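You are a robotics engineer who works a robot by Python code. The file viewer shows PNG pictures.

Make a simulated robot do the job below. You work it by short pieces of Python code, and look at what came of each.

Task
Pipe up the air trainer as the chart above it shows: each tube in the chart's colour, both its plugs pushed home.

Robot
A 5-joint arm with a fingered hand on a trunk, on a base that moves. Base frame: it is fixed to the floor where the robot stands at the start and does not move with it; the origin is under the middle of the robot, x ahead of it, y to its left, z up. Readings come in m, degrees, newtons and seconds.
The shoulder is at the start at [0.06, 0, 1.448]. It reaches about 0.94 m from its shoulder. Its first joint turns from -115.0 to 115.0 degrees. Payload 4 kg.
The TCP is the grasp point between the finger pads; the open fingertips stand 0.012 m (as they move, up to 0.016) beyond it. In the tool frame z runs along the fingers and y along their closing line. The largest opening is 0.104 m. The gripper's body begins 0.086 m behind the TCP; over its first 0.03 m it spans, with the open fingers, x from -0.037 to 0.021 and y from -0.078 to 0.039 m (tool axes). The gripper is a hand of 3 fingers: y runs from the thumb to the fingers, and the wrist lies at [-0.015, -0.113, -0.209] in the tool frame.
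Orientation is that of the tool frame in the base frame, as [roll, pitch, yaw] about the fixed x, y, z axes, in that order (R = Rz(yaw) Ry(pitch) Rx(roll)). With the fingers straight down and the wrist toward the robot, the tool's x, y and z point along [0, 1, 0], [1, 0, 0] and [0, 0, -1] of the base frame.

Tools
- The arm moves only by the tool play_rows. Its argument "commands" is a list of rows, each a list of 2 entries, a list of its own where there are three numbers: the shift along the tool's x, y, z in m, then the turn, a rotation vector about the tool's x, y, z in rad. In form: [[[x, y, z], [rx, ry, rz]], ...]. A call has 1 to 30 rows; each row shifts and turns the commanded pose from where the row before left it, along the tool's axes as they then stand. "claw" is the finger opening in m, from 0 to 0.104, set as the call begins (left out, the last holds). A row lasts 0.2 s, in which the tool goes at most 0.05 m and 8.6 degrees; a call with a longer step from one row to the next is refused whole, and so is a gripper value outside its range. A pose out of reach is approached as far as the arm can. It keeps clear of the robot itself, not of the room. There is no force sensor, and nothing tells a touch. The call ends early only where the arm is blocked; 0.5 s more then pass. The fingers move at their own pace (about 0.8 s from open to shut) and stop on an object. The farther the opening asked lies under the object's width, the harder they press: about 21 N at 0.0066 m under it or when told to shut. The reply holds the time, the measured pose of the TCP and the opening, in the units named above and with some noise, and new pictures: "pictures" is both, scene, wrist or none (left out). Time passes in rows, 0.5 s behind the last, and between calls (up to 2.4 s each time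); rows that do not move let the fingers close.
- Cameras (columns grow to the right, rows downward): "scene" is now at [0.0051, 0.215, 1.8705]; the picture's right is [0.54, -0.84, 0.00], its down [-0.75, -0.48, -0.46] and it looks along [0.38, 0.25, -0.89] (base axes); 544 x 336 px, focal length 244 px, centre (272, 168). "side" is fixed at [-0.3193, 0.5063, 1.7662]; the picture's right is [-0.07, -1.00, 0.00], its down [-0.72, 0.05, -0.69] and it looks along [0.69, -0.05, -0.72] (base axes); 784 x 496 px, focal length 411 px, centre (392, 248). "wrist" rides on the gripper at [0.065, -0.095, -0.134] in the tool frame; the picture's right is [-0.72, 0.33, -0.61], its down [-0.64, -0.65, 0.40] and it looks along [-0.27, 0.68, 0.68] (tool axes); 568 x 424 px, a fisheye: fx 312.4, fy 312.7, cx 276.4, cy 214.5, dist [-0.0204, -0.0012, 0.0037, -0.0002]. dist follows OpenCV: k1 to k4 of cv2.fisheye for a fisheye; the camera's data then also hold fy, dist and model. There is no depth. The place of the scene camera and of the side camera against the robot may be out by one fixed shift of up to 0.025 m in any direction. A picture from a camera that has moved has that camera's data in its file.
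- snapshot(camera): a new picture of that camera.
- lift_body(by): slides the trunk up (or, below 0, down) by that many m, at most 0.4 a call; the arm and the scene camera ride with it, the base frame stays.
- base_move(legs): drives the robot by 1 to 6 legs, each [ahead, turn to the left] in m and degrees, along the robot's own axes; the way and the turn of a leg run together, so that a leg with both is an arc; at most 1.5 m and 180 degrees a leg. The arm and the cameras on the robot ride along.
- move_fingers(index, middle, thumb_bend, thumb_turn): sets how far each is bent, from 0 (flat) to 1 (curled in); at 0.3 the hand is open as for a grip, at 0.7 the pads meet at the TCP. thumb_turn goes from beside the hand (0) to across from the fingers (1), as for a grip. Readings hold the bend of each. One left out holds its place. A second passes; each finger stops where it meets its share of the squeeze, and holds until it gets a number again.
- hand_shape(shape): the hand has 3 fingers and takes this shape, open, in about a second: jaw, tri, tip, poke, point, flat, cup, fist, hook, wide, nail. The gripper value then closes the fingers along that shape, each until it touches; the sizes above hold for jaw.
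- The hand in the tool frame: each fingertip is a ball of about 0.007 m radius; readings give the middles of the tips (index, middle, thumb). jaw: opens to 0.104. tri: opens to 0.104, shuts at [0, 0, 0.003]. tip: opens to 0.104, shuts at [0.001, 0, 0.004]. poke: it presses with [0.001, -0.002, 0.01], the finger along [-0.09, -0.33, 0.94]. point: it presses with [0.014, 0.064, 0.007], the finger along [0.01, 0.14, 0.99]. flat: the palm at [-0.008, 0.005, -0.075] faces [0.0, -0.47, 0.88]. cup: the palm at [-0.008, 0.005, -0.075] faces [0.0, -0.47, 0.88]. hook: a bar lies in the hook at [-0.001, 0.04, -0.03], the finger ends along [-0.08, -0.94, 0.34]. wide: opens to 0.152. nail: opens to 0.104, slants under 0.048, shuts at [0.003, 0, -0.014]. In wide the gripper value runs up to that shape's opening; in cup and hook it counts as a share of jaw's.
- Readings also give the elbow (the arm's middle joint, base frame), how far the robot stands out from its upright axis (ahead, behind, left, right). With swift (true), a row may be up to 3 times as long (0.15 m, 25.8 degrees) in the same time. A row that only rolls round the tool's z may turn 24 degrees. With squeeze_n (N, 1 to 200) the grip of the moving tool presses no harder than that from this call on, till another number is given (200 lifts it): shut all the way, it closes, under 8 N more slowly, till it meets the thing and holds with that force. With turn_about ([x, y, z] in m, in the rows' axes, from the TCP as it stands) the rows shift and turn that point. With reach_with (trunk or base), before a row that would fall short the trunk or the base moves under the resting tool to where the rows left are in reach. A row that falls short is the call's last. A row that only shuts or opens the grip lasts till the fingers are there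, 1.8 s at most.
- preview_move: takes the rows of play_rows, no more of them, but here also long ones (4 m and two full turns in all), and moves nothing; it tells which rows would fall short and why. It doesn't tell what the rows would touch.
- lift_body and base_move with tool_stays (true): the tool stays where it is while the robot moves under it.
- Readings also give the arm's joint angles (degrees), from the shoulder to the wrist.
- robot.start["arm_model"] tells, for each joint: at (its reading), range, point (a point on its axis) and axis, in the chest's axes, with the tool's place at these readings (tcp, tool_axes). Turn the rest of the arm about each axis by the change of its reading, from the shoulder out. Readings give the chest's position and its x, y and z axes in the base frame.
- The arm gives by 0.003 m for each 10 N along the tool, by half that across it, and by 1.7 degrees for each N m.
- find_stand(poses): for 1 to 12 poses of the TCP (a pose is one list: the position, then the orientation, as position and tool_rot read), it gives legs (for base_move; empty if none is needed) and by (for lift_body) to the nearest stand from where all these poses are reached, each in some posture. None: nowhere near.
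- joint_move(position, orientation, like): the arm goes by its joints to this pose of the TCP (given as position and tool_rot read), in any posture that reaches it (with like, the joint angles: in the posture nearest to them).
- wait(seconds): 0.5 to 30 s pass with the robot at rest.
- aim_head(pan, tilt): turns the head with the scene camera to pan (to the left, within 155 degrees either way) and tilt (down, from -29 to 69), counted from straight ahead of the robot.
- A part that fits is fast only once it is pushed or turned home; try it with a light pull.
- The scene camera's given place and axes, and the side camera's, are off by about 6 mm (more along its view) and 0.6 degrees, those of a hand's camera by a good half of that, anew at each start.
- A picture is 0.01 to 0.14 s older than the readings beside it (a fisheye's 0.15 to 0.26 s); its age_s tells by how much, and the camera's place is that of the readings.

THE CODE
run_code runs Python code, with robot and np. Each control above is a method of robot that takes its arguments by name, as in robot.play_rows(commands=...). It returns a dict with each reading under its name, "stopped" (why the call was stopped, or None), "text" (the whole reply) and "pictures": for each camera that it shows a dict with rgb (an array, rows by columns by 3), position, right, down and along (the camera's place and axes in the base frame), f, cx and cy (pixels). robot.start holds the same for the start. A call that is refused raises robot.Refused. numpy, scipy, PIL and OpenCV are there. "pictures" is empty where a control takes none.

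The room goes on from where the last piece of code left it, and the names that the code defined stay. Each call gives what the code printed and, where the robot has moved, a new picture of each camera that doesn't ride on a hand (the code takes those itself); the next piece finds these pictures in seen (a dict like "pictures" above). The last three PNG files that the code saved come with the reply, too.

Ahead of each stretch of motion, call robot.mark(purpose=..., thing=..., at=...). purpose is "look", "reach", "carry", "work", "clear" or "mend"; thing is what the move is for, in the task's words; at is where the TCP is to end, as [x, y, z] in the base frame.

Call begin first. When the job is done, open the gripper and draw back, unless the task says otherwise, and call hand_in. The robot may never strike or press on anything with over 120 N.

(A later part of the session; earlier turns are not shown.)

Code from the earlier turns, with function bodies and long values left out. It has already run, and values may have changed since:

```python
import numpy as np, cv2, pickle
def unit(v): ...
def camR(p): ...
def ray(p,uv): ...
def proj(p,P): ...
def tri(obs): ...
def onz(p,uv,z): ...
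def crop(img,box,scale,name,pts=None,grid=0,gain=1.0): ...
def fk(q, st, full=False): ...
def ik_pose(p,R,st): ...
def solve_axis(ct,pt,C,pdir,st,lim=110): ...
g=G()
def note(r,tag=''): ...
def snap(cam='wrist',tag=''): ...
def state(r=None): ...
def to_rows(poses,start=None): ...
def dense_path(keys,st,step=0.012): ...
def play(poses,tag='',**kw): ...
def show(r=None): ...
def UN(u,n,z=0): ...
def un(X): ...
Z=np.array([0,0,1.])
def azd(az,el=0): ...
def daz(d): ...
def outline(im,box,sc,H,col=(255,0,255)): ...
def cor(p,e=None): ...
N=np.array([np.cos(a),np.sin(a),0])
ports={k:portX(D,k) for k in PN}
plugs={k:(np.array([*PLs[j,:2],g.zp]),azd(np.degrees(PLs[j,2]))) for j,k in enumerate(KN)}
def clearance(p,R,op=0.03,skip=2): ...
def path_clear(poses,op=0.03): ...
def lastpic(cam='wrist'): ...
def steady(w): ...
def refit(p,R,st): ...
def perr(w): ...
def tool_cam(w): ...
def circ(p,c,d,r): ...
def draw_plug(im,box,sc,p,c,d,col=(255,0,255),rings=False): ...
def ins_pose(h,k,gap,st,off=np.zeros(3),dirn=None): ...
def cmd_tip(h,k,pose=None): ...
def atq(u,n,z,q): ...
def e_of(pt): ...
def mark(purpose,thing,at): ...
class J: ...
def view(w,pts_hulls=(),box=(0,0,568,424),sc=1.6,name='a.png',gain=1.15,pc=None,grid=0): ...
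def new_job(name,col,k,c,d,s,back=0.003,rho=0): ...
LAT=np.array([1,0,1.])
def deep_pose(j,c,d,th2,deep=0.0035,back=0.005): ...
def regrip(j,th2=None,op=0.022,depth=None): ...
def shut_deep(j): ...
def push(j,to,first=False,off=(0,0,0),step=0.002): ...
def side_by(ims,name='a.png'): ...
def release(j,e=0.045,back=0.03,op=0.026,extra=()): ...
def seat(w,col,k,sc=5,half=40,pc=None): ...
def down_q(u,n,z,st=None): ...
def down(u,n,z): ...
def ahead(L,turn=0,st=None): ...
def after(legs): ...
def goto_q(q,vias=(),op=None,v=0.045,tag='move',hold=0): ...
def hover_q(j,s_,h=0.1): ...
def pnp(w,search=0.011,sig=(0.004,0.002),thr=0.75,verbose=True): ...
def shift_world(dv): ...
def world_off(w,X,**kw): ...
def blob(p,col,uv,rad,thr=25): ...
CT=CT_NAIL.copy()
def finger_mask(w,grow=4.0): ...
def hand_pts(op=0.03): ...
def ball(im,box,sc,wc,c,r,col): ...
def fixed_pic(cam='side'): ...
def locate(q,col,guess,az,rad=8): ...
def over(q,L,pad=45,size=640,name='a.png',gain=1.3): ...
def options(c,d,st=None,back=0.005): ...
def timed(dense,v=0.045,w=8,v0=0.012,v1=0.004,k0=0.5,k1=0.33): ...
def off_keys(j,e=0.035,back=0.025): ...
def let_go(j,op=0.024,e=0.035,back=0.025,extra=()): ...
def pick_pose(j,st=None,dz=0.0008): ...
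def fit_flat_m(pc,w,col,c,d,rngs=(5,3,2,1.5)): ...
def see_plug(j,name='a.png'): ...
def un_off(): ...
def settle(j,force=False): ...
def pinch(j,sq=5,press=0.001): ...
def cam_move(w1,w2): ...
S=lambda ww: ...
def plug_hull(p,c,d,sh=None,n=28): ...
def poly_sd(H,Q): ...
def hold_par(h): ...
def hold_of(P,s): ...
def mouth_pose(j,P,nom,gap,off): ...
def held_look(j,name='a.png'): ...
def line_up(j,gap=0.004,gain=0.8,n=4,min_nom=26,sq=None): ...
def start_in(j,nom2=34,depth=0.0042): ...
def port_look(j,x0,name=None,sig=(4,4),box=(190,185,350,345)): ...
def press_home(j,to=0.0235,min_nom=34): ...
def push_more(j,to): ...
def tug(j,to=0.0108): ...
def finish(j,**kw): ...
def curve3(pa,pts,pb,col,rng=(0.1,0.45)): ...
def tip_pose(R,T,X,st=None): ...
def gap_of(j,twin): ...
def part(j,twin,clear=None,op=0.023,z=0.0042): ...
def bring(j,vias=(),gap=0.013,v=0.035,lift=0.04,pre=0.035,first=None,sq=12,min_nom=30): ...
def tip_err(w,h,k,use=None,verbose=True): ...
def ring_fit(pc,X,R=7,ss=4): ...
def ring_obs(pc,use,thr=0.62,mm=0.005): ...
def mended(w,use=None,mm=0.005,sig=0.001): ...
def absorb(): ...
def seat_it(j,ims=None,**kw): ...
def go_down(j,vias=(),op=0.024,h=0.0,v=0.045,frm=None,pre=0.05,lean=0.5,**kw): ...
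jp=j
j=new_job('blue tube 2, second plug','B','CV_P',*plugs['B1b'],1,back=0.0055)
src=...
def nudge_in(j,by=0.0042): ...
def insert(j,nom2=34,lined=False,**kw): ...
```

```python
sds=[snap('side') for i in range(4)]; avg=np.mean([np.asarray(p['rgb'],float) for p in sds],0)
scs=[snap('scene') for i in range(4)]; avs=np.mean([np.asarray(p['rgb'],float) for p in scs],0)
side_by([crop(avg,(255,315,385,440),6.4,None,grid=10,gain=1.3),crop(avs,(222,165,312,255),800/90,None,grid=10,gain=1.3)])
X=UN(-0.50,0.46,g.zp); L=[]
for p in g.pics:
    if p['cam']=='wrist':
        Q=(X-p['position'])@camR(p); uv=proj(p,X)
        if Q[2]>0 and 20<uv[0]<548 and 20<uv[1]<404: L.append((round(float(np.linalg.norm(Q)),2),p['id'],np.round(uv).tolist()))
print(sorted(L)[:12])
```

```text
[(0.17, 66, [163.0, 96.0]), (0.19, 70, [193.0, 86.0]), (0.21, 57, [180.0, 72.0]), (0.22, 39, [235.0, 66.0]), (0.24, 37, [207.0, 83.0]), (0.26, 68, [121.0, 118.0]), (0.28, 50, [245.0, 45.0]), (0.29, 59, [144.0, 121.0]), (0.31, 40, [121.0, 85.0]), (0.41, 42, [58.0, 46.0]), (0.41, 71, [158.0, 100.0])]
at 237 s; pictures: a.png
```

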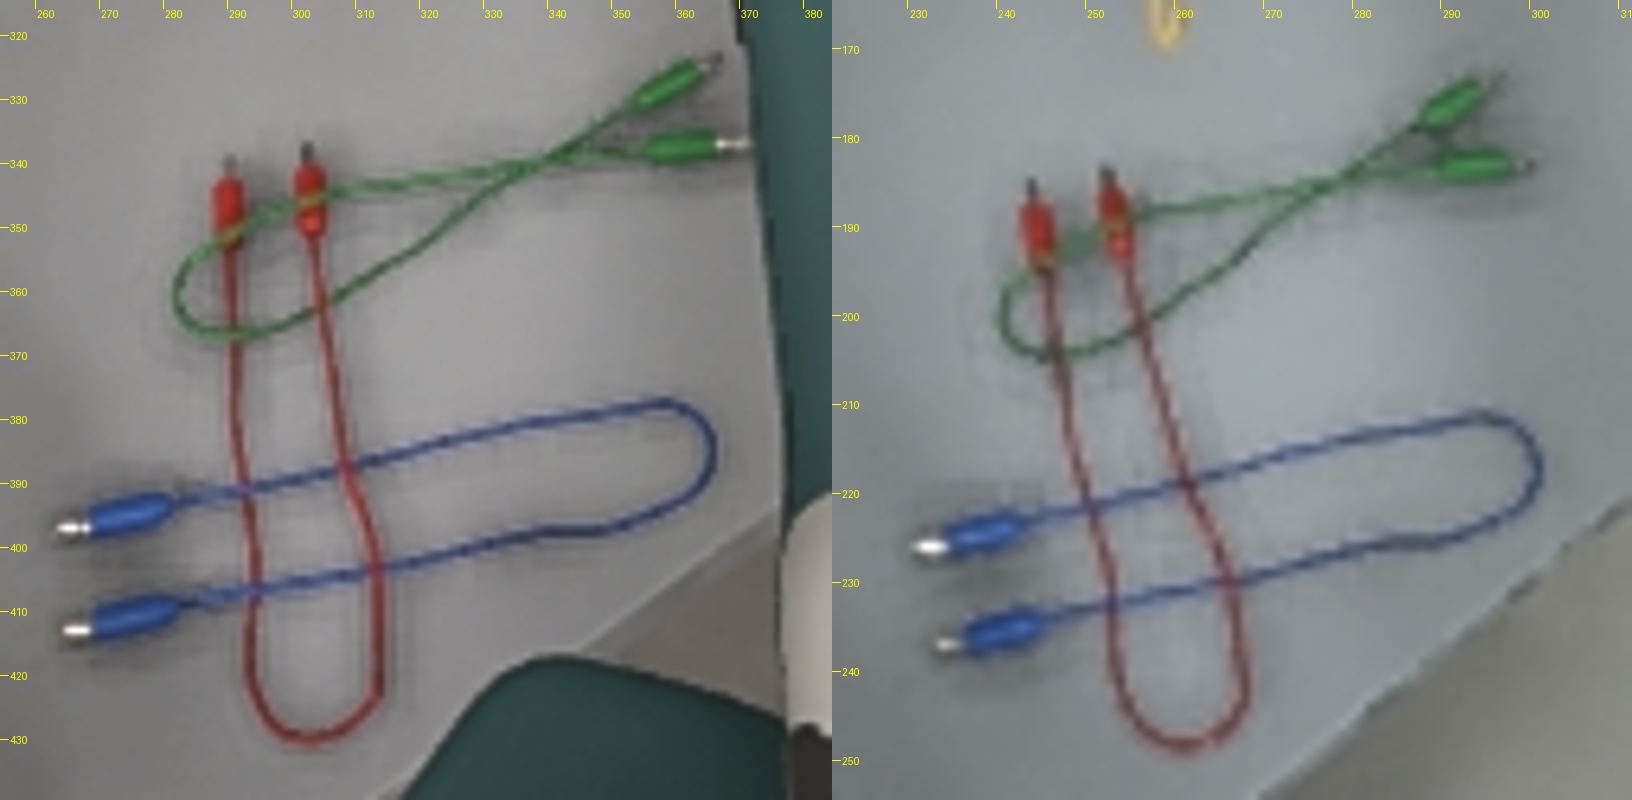

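```python
src='''
T_WIDE={0:np.array([0.0003,0.0474,0.0039]),2:np.array([0.0001,-0.0476,0.0033])}
def to_twins(j,twin,vias=(),frm=None,h=0.028,pre=None,v=0.045,**kw):
    st=state(); R,side,lat,al,fi=gap_of(j,twin); X0=j.c+side*lat/2+j.d*(al-0.001); goal=tip_pose(R,T_WIDE[fi],X0+Z*h); q=ik_pose(*goal,st)[0]
    print('tilt %.1f'%j.th,'q',np.round(q),'twin at %.1f mm, along %.1f, by the'%(1e3*lat,1e3*al),'thumb' if fi else 'index')
    if frm:
        K=off_keys(frm,**kw); mark('clear',frm.name+' in '+frm.k,K[-1][0]); poses=[K[0]]*2+timed(dense_path(K,st,0.004),v=0.035,v0=0.006,v1=0.025)
        play(poses,'off '+frm.k,claw=0.024,squeeze_n=5,pictures='none')
    q0=ik_pose(*g.cmd,st)[0]; keys=[g.cmd]+[atq(u,n,z,q0+f*(q-q0)) for u,n,z,f in vias]+[refit(goal[0]+(Z*0.035 if pre is None else pre),goal[1],st),goal]
    poses=timed(dense_path(keys,st,0.005),v=v,v0=0.02,v1=0.006); print(len(poses),path_clear(poses,0.08)); mark('reach',j.name,pick_pose(j)[0])
    play(poses+[poses[-1]]*2,'to twins',claw=0.08,squeeze_n=5,pictures='none'); w=steady(snap(tag=j.name)); j.w=w; pc=mended(w); print(perr(w),pc['seen'],np.round(1e3*un(pc['shift']),1))
    r=fit_flat_m(pc,w,j.col,*twin)
    if r: print('twin',un(r[0]),'az %.1f n %d rms %.2f moved'%(daz(r[1]),len(r[2]),r[3]),np.round(1e3*un(r[0]-twin[0]),1))
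    view(w,[(j.c,j.d),twin],sc=1.6,pc=pc,gain=1.3); return w
'''
open('lib39.py','w').write(src); exec(src)
q=fixed_pic(); plugs['B2a']=locate(q,'B',plugs['B2a'][0],66); plugs['B2b']=locate(q,'B',plugs['B2b'][0],66)
jp=j; j=new_job('blue tube 3, first plug','B','S1',*plugs['B2a'],1,back=0.0055)
w=to_twins(j,plugs['B2b'],vias=[(-0.20,0.58,0.975,0.3),(-0.38,0.48,0.93,0.75)],frm=jp,pre=UN(0.03,-0.015,0.04))
```

```text
side 169 8 ports; shift unz mm [ 3.  -2.6  1.1] turn deg [-0.02  0.05  0.06] res 0.05
   B [-0.5655  0.5171  0.7868] az 66.3 rms 0.24 n 36
   B [-0.5819  0.4806  0.7868] az 65.8 rms 0.25 n 38
tilt 21.7 q [-71.  56. 124. -41.  32.] twin at 40.0 mm, along 0.4, by the thumb
18 min clearance table 0.050 panel 0.056
pic 170 off cmd mm [-1.3 -0.9 -1.6] deg [ 0.08 -0.01  0.12] ['SD_B 0.71', 'SV_B 0.87', 'SV_P 0.81', 'S1 0.98', 'res 0.4'] [ 0.8 -0.5  0.4]
twin [-0.5811  0.4825  0.7868] az 65.5 n 54 rms 0.18 moved [0.8 1.9 0. ]
at 243 s; pictures: scene, side, a.png
```

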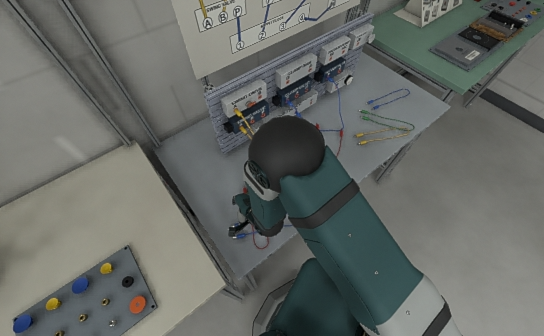

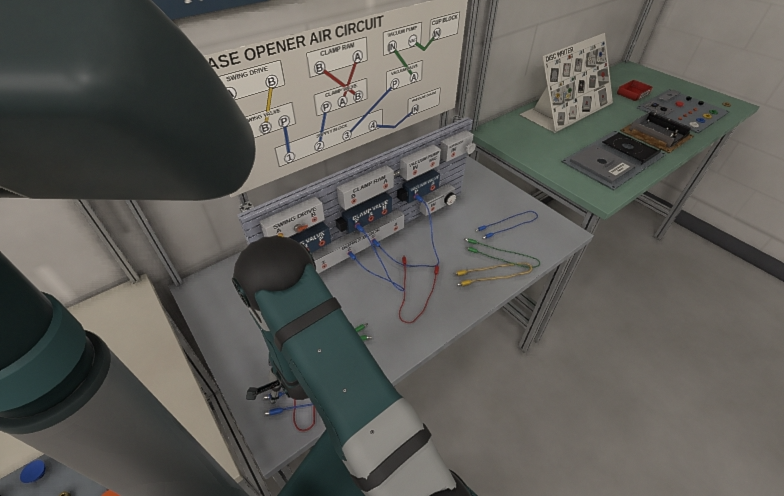

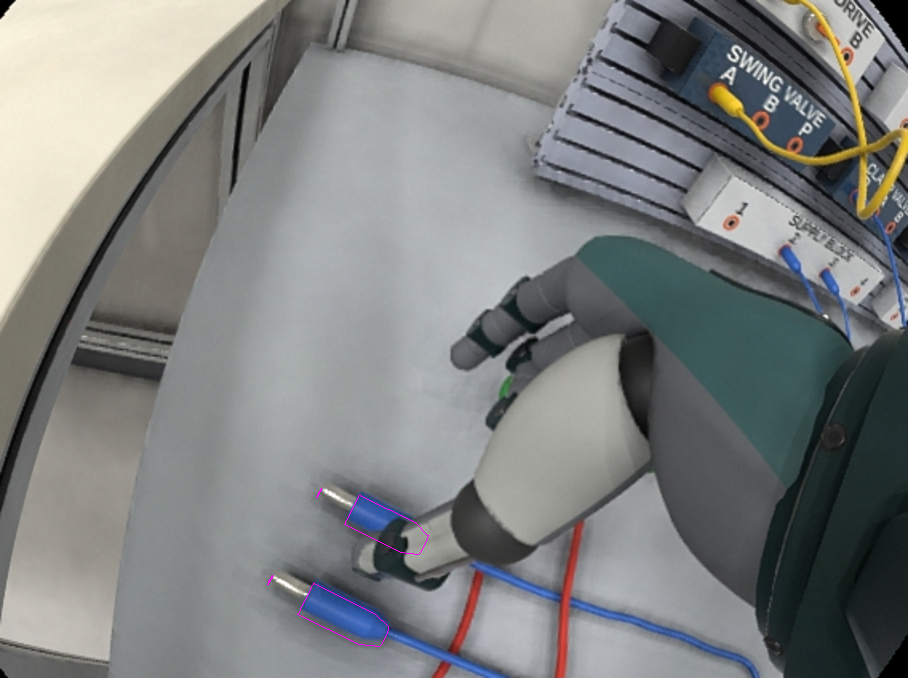

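```python
sc=snap('scene'); sd=snap('side'); qs=pnp(sd,search=0.02,sig=(0.012,0.01),thr=0.5)[0]; qc=cor(sc); pc=mended(w)
side_by([crop(sc['rgb'],(110,130,260,310),4.2,None,grid=10),crop(sd['rgb'],(130,260,300,496),756/236,None,grid=10)])
# the beige top's right edge: lines in the wrist and the scene pictures
def plane(p,a,b): n=unit(np.cross(ray(p,a),ray(p,b))); return n,n@p['position']
n1,d1=plane(pc,(0.5,200),(165,3)); n2,d2=plane(qc,(130,147),(225,285))
for nn in (0.45,0.6,0.8):
    X=np.linalg.solve(np.array([n1,n2,N]),[d1,d2,nn]); print(un(X))
print('own left edge',[un(onz(pc,uv,g.zp-0.0065)) for uv in ((70,400),(92,270),(135,150))])
```

```text
side 172 9 ports; shift unz mm [ 3.6 -2.5  1.6] turn deg [-0.04  0.05  0.08] res 0.04
[-0.7081  0.45    0.8453]
[-0.7149  0.6     0.835 ]
[-0.7239  0.8     0.8213]
own left edge [array([-0.6624,  0.4593,  0.7803]), array([-0.6626,  0.5446,  0.7803]), array([-0.6595,  0.6638,  0.7803])]
at 243 s; pictures: a.png
```

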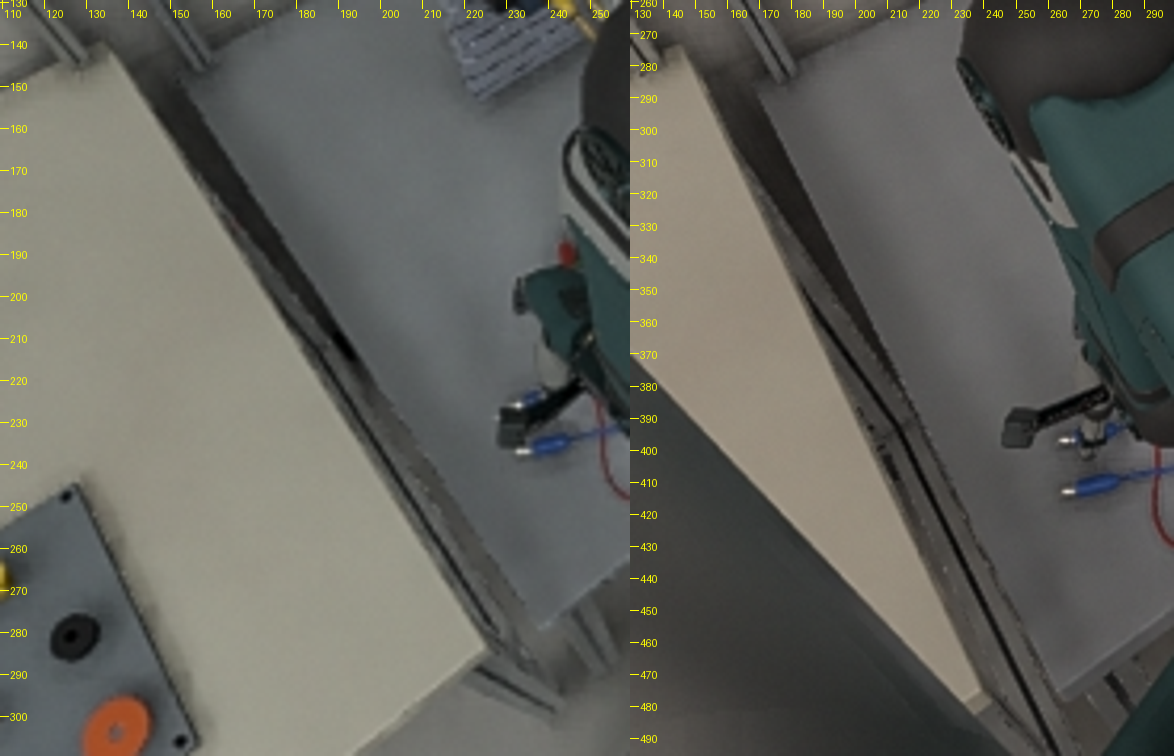

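```python
dv=UN(0.0005,0.0015); j.c=j.c+dv; tw=(plugs['B2b'][0]+dv,plugs['B2b'][1])
w=part(j,tw); show()
```

```text
part 6
6
pic 173 off cmd mm [ 0.3 -0.2 -0. ] deg [-0.13 -0.15  0.07]
ports ['SV_B 0.78', 'SV_P 0.79', 'S1 0.97', 'res 0.3'] true-read mm [ 0.9 -0.2  0.2]
plug [-0.5641  0.5191  0.7868] az 66.0 n 137 rms 0.26 moved [0.8 0.6 0. ]
in tool: along 6.2 up -0.9 y 0.8 tilt 21.5 skew 0.4
t 248.1 tcp unz [-0.5625  0.5169  0.7718] err mm (u,n,z) [ 0.6 -0.8 -1.6] rot err [-0.28  0.05  0.03] w 0.0237 q [-72.7  63.1 122.6 -47.6  33.3] chest [ -0.2869   0.4916 -36.5502   1.1986]
at 248 s; pictures: scene, side, a.png
```

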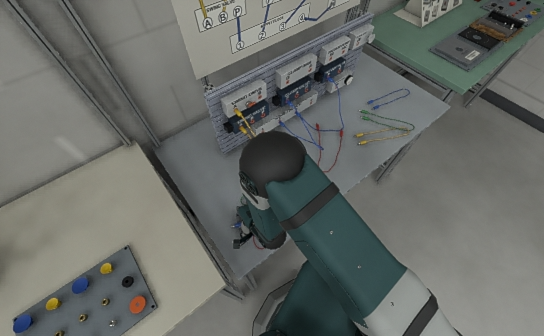

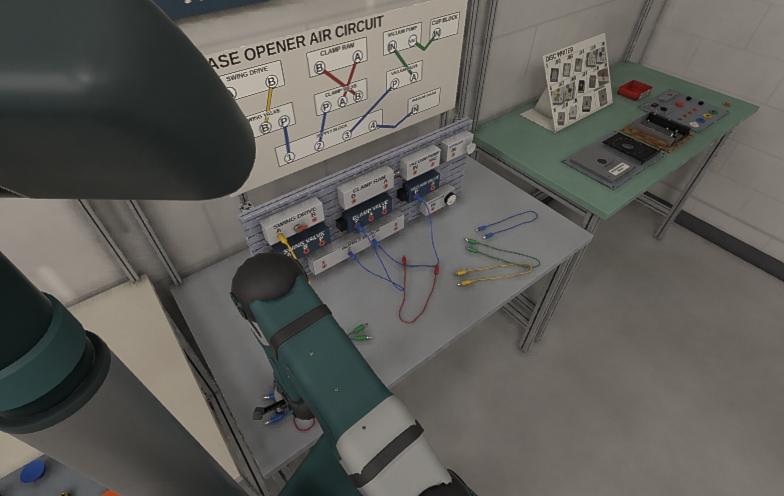

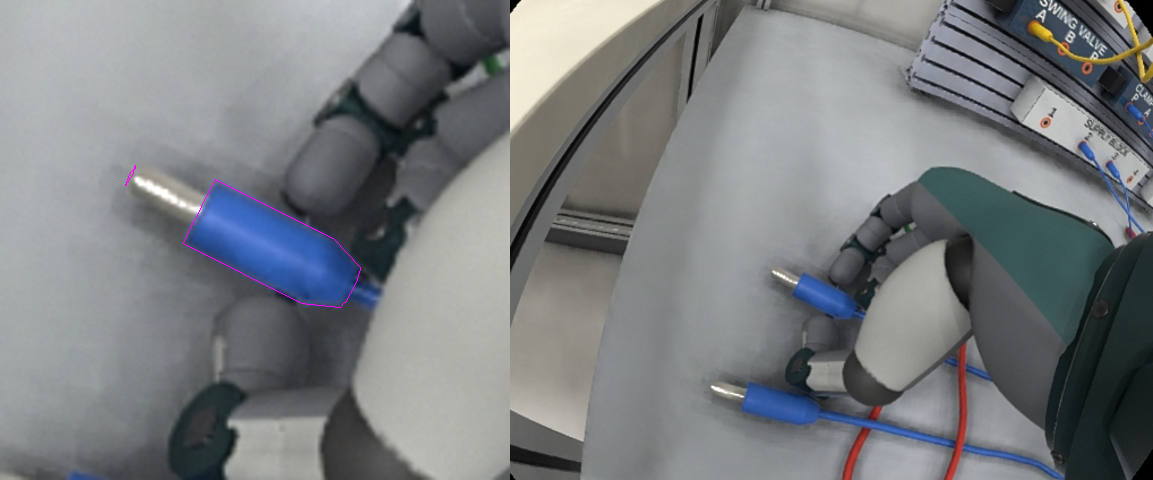

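```python
pinch(j); st=state(); q0=ik_pose(*g.cmd,st)[0]; q1=q0+np.array([0,0,0,0,10])
keys=[g.cmd,atq(-0.575,0.53,0.795,q0),atq(-0.625,0.575,0.835,q0+0.5*(q1-q0)),atq(-0.645,0.615,0.895,q1)]
poses=timed(dense_path(keys,st,0.005),v=0.025,v0=0.007,v1=0.008); print(len(poses),np.round(ik_pose(*poses[-1],st)[0]),un(poses[-1][1]@j.h[1]))
mark('carry',j.name+': draw its tube from under the red one',keys[-1][0]); play(poses+[poses[-1]],'draw out',claw=0.0,squeeze_n=15,pictures='none')
w=held_look(j); sd=snap('side'); sc=snap('scene')
side_by([crop(sd['rgb'],(200,290,380,470),3.6,None,grid=10,gain=1.3),crop(sc['rgb'],(185,145,315,275),648/130,None,grid=10,gain=1.3)],'b.png')
```

```text
eased 0.0 mm, closed to 0.0081
10 [-80.  47. 113. -23.  43.] [-0.903   0.4015  0.1531]
held: along 6.2 up -3.7 y 0.3 tilt 20.8 skew -3.2 n 112 rms 0.22 w 0.0071
   pic 174 tip-port mm [-400.1 -138.1   70.1] cmd [-401.3 -136.6   70.6] az 69.4 el 6.9 ['SV_B 0.85', 'SV_P 0.96', 'res 0.2'] true-read [ 0.8 -1.9 -2.1]
at 253 s; pictures: scene, side, a.png, b.png
```

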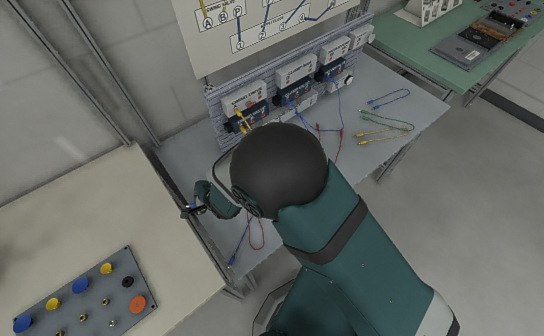

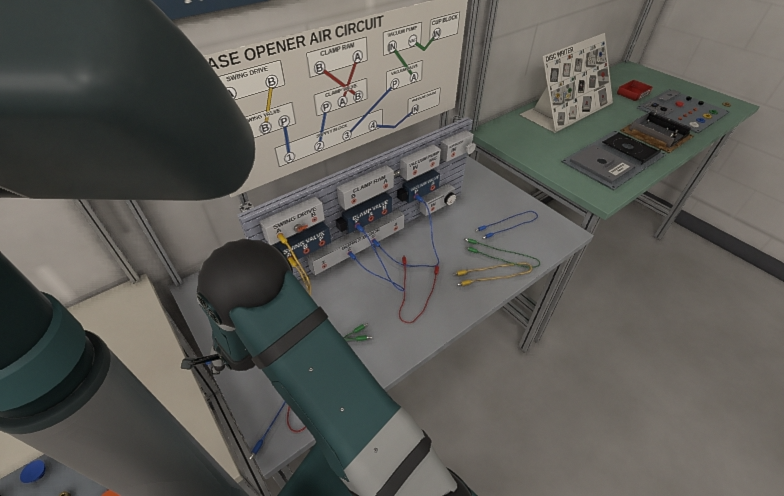

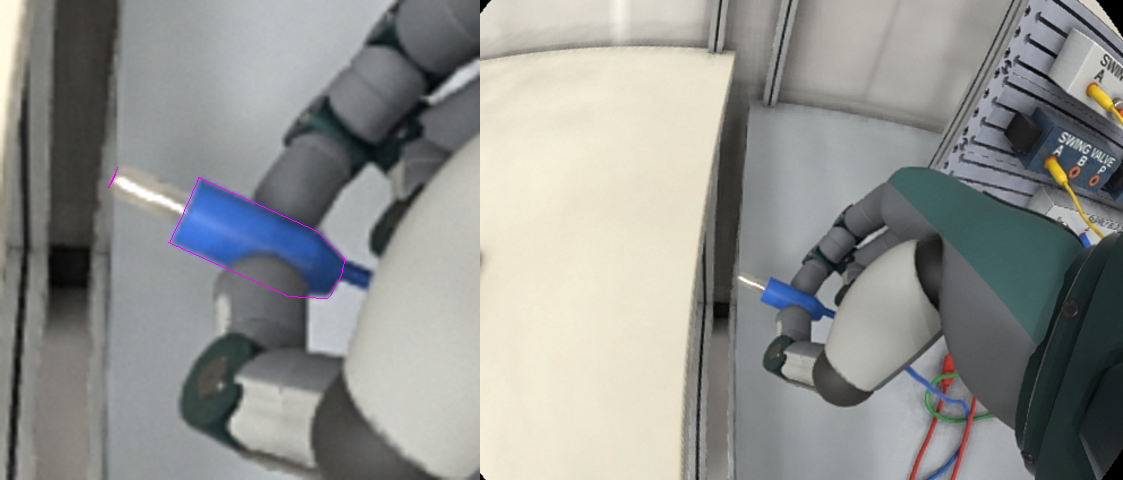

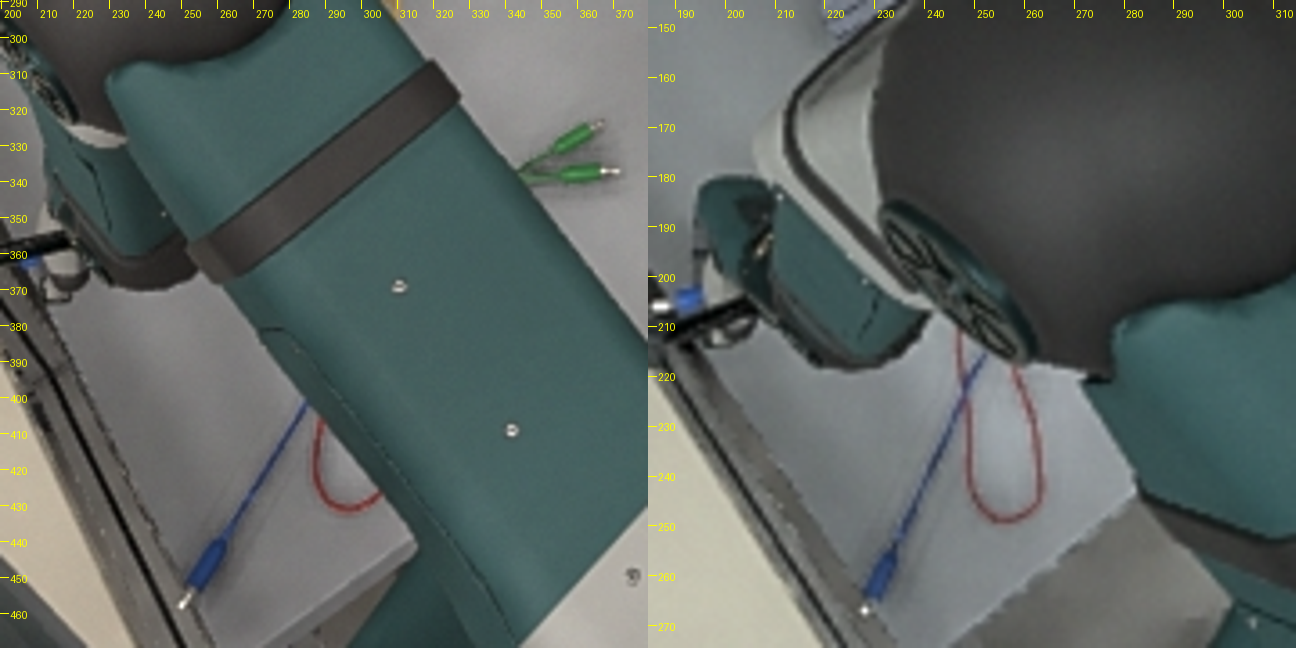

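```python
crop(w['rgb'],(360,300,480,424),7,'a.png',grid=10,gain=1.5); pc=mended(w)
for uv in ((432,362),(425,385),(398,420),(437,360),(432,385)): print(uv,un(onz(pc,uv,0.784)))
```

```text
(432, 362) [-0.4553  0.5673  0.784 ]
(425, 385) [-0.4702  0.5443  0.784 ]
(398, 420) [-0.5084  0.5152  0.784 ]
(437, 360) [-0.4478  0.5683  0.784 ]
(432, 385) [-0.4611  0.5424  0.784 ]
at 253 s; pictures: a.png
```

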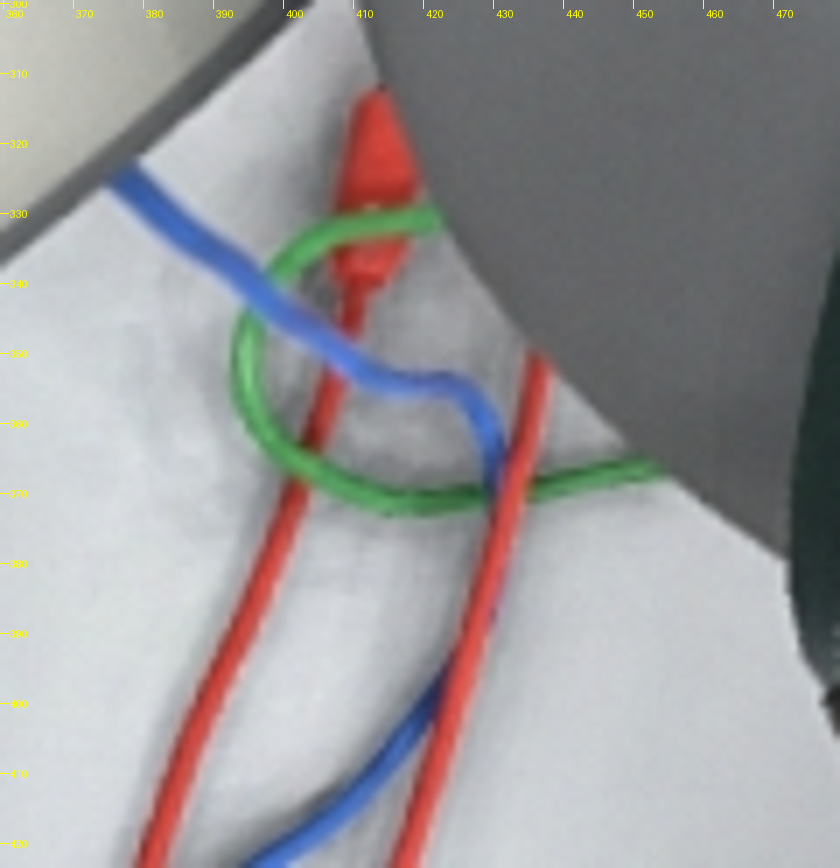

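```python
q0=ik_pose(*g.cmd,st)[0]; keys=[g.cmd,atq(-0.662,0.615,0.935,q0),atq(-0.65,0.59,0.985,q0+np.array([0,0,0,0,4]))]
poses=timed(dense_path(keys,st,0.005),v=0.025,v0=0.01,v1=0.008); print(len(poses),np.round(ik_pose(*poses[-1],st)[0]))
mark('carry',j.name+': draw its tube from under the red one',keys[-1][0]); play(poses+[poses[-1]],'draw out',pictures='none')
w=held_look(j,None); crop(w['rgb'],(250,230,480,424),4,'a.png',grid=10,gain=1.4)
```

```text
6 [-81.  32. 122. -15.  47.]
held: along 6.2 up -4.0 y 0.4 tilt 19.9 skew -3.4 n 112 rms 0.20 w 0.0071
   pic 177 tip-port mm [-403.4 -163.6  161. ] cmd [-405.3 -160.5  161.9] az 67.5 el 9.9 ['SV_B 0.94', 'res 0.0'] true-read [ 0.9 -0.9 -0.7]
at 255 s; pictures: scene, side, a.png
```

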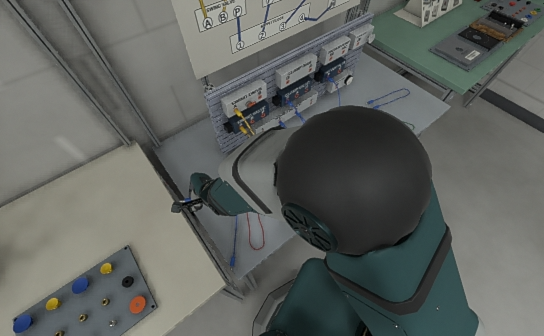

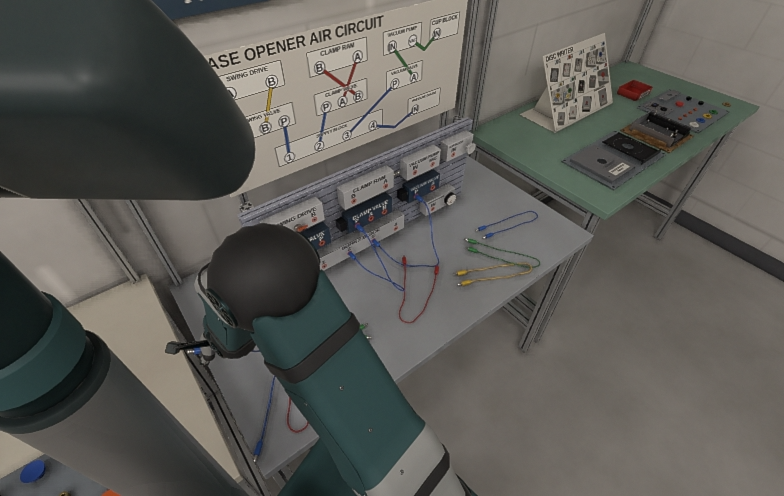

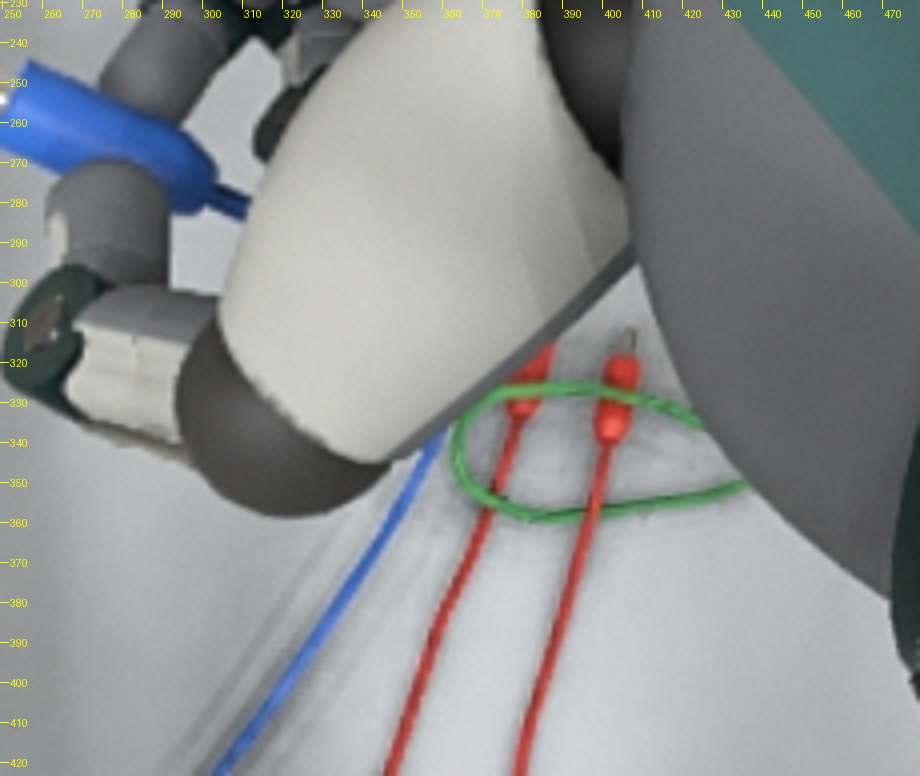

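```python
q0=ik_pose(*g.cmd,st)[0]; print(q0[1]+q0[2]+q0[3],q0[4])
def at_dir(j,u,n,z,az,el=0):
    L=solve_axis(j.h[0],j.h[1],UN(u,n,z),azd(az,el),state()); return L[0][1],L[0][2]
keys=[g.cmd,at_dir(j,-0.56,0.55,1.07,55,8),at_dir(j,-0.44,0.53,1.125,45,5),at_dir(j,-0.34,0.54,1.12,42,3)]
poses=timed(dense_path(keys,st,0.005),v=0.03,v0=0.01,v1=0.005); head=lastpic('scene')['position']
for p_,R_ in poses[::2]+poses[-1:]:
    q_=ik_pose(p_,R_,st)[0]; el=fk(q_,st,True)[2][2]; print(np.round(q_),un(el),round(np.linalg.norm(el-head),3))
print(un(head))
```

```text
137.900237710986 47.41121084948034
[-80.  30. 123. -14.  48.] [-0.546   0.2534  1.4745] 0.174
[-77.  23. 126.  -8.  49.] [-0.5297  0.2207  1.4967] 0.166
[-72.  16. 129.  -1.  49.] [-0.5145  0.182   1.5156] 0.172
[-66.  10. 130.   4.  48.] [-0.5039  0.1509  1.5263] 0.186
[-59.   7. 129.   8.  45.] [-0.4967  0.1316  1.5311] 0.199
[-53.   7. 128.   7.  41.] [-0.4881  0.1302  1.5309] 0.206
[-49.   9. 127.   5.  38.] [-0.48    0.1372  1.5286] 0.209
[-47.  10. 126.   3.  36.] [-0.4751  0.1416  1.5269] 0.211
[-47.  10. 126.   3.  36.] [-0.4735  0.1431  1.5264] 0.212
[-0.6309  0.2432  1.6264]
at 255 s; pictures: none, as the robot has not moved
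```

```python
keys=[g.cmd,at_dir(j,-0.55,0.58,1.06,55,8),at_dir(j,-0.44,0.555,1.12,45,5),at_dir(j,-0.34,0.545,1.12,42,3)]
poses=timed(dense_path(keys,st,0.005),v=0.03,v0=0.01,v1=0.005)
pv=robot.preview_move(commands=to_rows(poses)); print(pv['text'][:300])
mark('carry',j.name+' to S1',ins_pose(j.h,'S1',0.013,st)[0]); play(poses+[poses[-1]],'carry high',claw=0.0,squeeze_n=21,pictures='none')
w=held_look(j); sd=snap('side'); sc=snap('scene')
side_by([crop(sd['rgb'],(240,240,420,420),3.6,None,grid=10,gain=1.3),crop(sc['rgb'],(200,120,330,250),648/130,None,grid=10,gain=1.3)],'b.png')
```

```text
every row is in reach
fingertips at the last pose, as now bent (base frame): [[0.271, 0.577, 1.123], [0.253, 0.554, 1.159], [0.249, 0.583, 1.124]]
held: along 6.9 up -4.0 y 0.2 tilt 16.3 skew -4.5 n 110 rms 0.35 w 0.0054
   pic 178 tip-port mm [ -89.8 -198.2  286.3] cmd [ -89.3 -197.4  285.1] az 43.0 el 6.6 ['SD_B 0.97', 'CR_B 0.96', 'SV_B 0.95', 'SV_P 0.95', 'res 0.2'] true-read [ 0.4 -1.1  0.6]
at 259 s; pictures: scene, side, a.png, b.png
```

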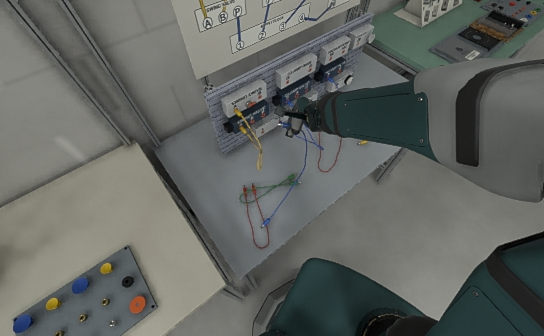

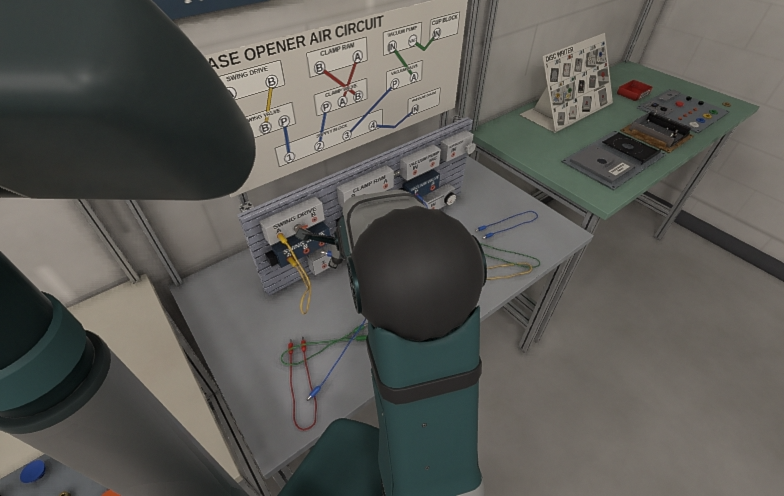

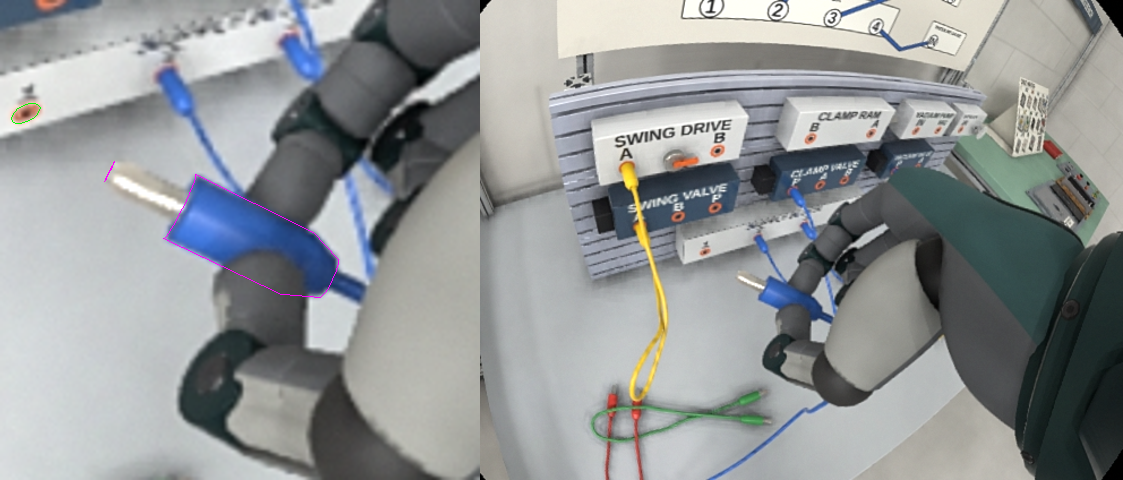

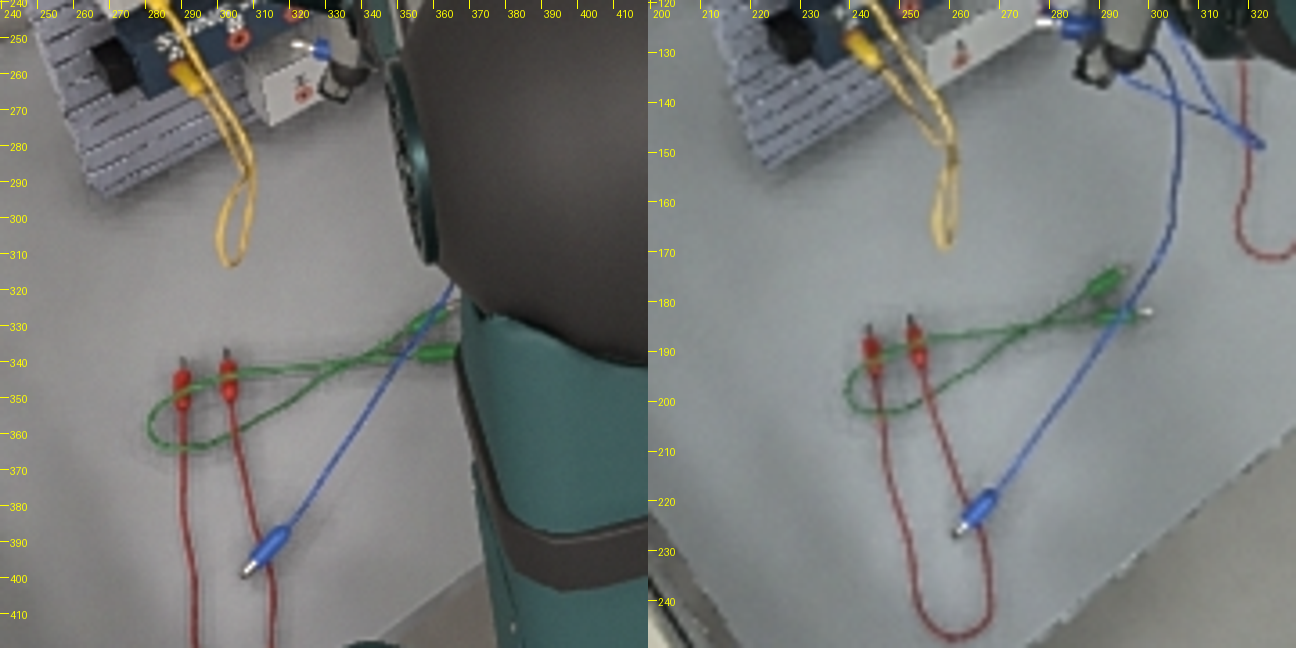

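```python
print(un(tri([(pnp(sd,search=0.02,sig=(0.012,0.01),thr=0.5)[0],(313,392)),(cor(sc),(265,222))])[0]))
st=state(); P=hold_par(j.h); goal=mouth_pose(j,P,27,0.013,g.off); pre=mouth_pose(j,P,27,0.04,g.off)
keys=[g.cmd,at_dir(j,-0.215,0.55,1.125,35,6),at_dir(j,-0.225,0.62,1.0,20,8),at_dir(j,-0.255,0.67,0.875,5,10),pre,goal]
poses=timed(dense_path(keys,st,0.005),v=0.032,v0=0.01,v1=0.004); print(len(poses),path_clear(poses,0.012))
play(poses+[poses[-1]]*2,'before S1',pictures='none'); show(); w=held_look(j)
```

```text
side 179 7 ports; shift unz mm [ 2.9 -2.5  1.6] turn deg [-0.05  0.04  0.06] res 0.03
[-0.4785  0.495   0.7248]
19 min clearance table 0.035 panel 0.014
t 263.2 tcp unz [-0.2754  0.7183  0.823 ] err mm (u,n,z) [ 2.1 -2.3 -0.9] rot err [-0.15 -0.29  0.21] w 0.0053 q [-47.9  72.2  63.4  24.2  86.7] chest [ -0.2868   0.4916 -36.5502   1.1986]
held: along 6.8 up -4.0 y 0.1 tilt 16.8 skew -3.1 n 111 rms 0.22 w 0.0053
   pic 181 tip-port mm [  1.9 -14.2  -0.6] cmd [  0.8 -13.1  -1.6] az -6.6 el 7.9 ['SV_B 0.96', 'SV_P 0.96', 'S1 0.97', 'res 0.4'] true-read [0.1 1.2 1.1]
at 263 s; pictures: scene, side, a.png
```

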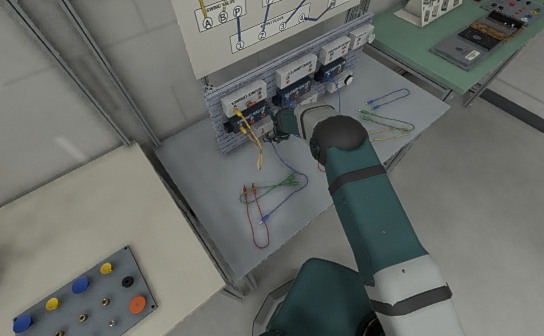

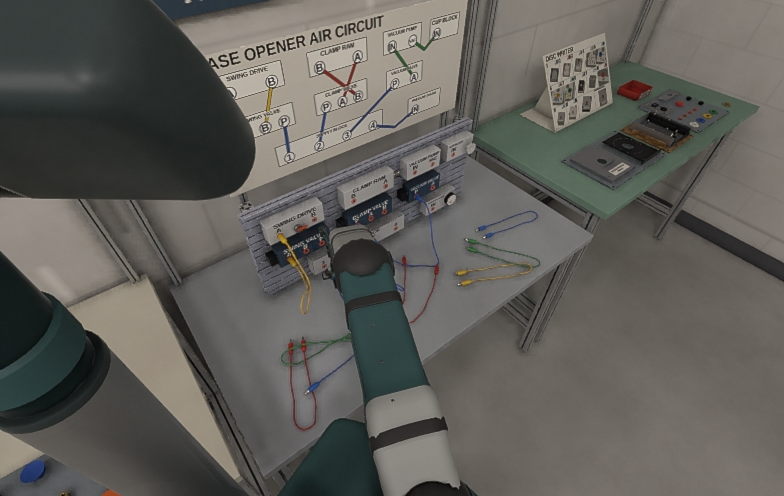

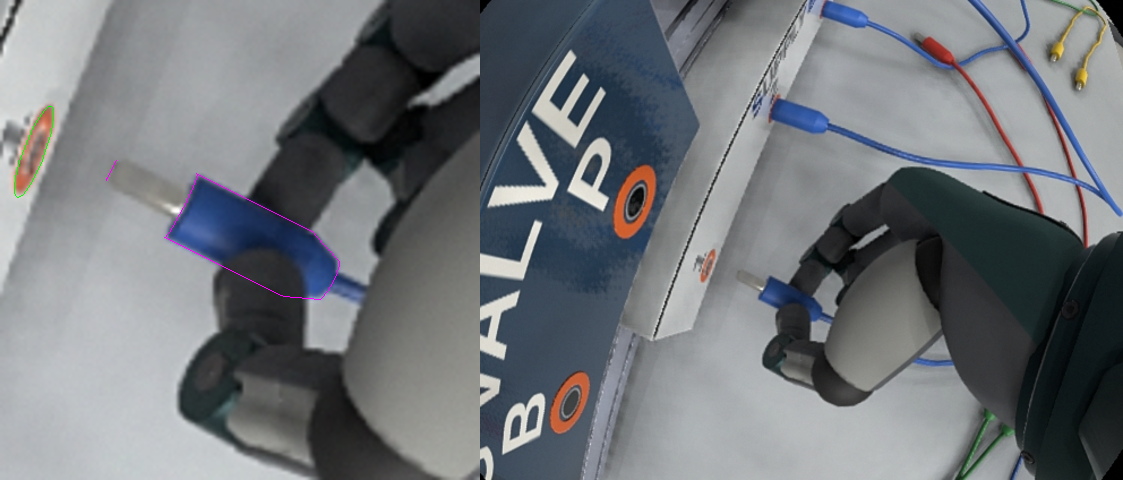

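```python
insert(j,min_nom=27,sq=9)
q=fixed_pic(); r=locate(q,'B',(313,387),100,rad=4)
if r: plugs['B2b']=r; over(q,[r],pad=60,name='b.png')
```

```text
min clearance table 0.035 panel 0.007
held: along 6.9 up -4.1 y -0.0 tilt 15.9 skew -2.2 n 112 rms 0.26 w 0.0065
   pic 182 tip-port mm [ 0.1 -4.6  1.6] cmd [-0.3 -3.8 -0.6] az -7.0 el 8.9 ['SV_B 0.98', 'SV_P 0.97', 'S1 0.95', 'res 0.3'] true-read [0.4 0.1 1.3]
off [-0.4  0.  -2. ]
min clearance table 0.034 panel 0.003
pic 183 S1 depth 3.3 mm az -5.8 el 7.6 off [1.3 0.1] n 109 rms 0.24 sd [0.1 0.3 1. ]
    ['SV_B 0.98', 'SV_P 0.97', 'S1 0.87', 'res 2.9'] in tool: along 6.7 up -5.2 y 0.4 tilt 24.5 skew -1.3
CHECK the entry
side 184 9 ports; shift unz mm [ 2.7 -2.2  0.3] turn deg [-0.    0.02  0.04] res 0.04
   B [-0.481   0.4783  0.7868] az 94.9 rms 0.32 n 36
at 266 s; pictures: scene, side, a.png, b.png
```

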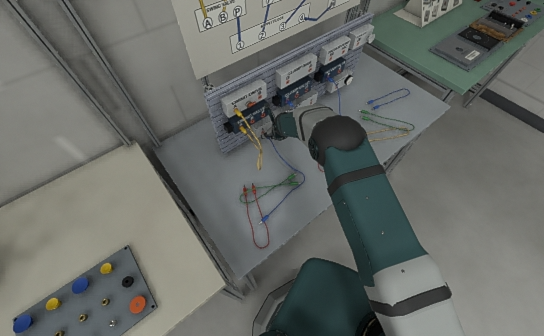

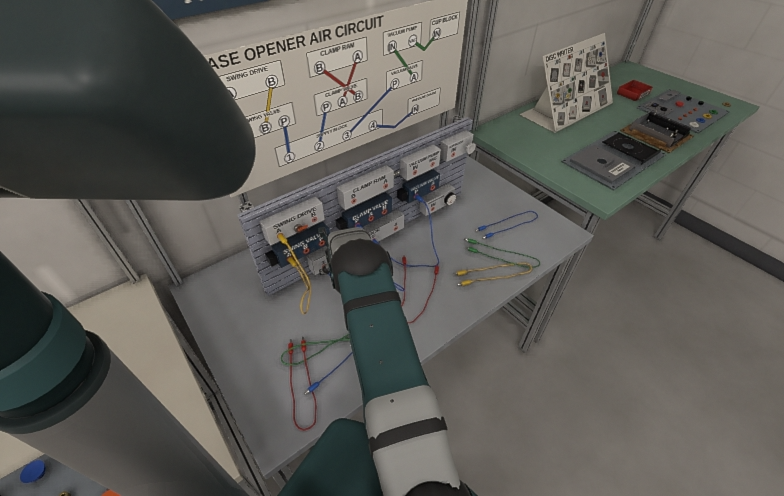

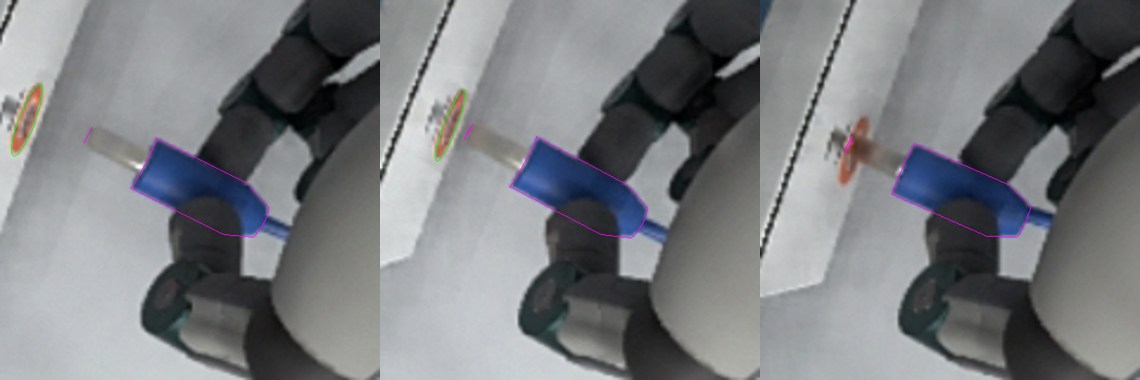

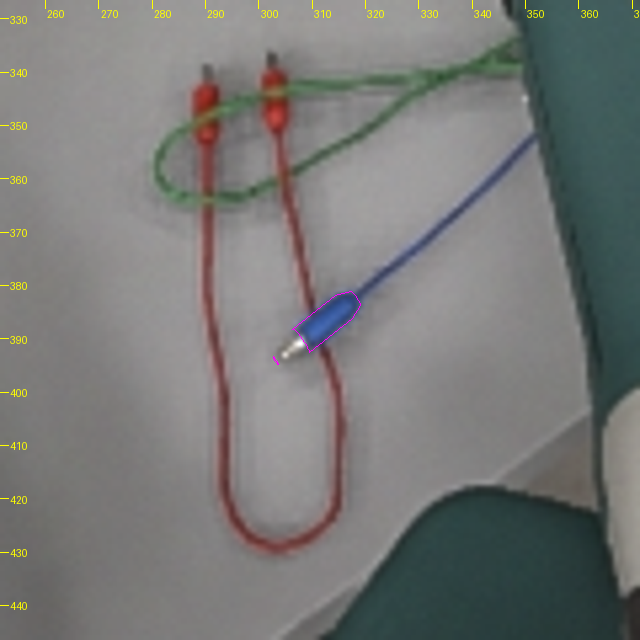

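```python
show(); note(robot.wait(seconds=0.5),'wait'); show(); print(g.last['fingertips'])
w=port_look(j,j.xi,sig=(8,8)); hs=j.h; j.h=j.hp; w=held_look(j,None); box=(205,220,305,300)
im=crop(w['rgb'],box,8,None,gain=1.4); outline(im,box,8,circ(mended(w),ports[j.k],N,0.00875),(0,255,0)); draw_plug(im,box,8,tool_cam(w),*j.h); im.save('a.png')
```

```text
t 266.1 tcp unz [-0.2725  0.7364  0.828 ] err mm (u,n,z) [ 1.7 -3.1 -0.6] rot err [ 0.05 -0.04  0.03] w 0.0063 q [-48.3  72.2  65.6  15.   89.4] chest [ -0.2869   0.4915 -36.5502   1.1986]
t 266.6 tcp unz [-0.2724  0.7366  0.8281] err mm (u,n,z) [ 1.8 -3.  -0.5] rot err [ 0.05 -0.04  0.03] w 0.0063 q [-48.3  72.2  65.6  15.   89.4] chest [ -0.2868   0.4916 -36.5502   1.1986]
[[0.0028, 0.0092, -0.0129], [-0.0094, -0.0028, -0.0558], [0.0031, -0.0139, -0.0149]]
pic 185 S1 depth 3.1 mm az -1.1 el 4.1 off [ 0.1 -0.1] n 108 rms 0.28 sd [0.1 0.3 1.1]
    ['SV_B 0.98', 'SV_P 0.98', 'S1 0.87', 'res 0.3'] in tool: along 6.7 up -5.3 y -0.3 tilt 30.0 skew -3.4
held: along 6.8 up -5.4 y 0.2 tilt 31.7 skew -2.1 n 107 rms 0.26 w 0.0063
   pic 186 tip-port mm [ 0.2  3.  -1.2] cmd [-0.2  4.2 -2.1] az -1.2 el 2.0 ['SV_B 0.98', 'SV_P 0.98', 'S1 0.88', 'res 0.2'] true-read [-0.3  0.6  1. ]
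at 267 s; pictures: scene, side, a.png
```

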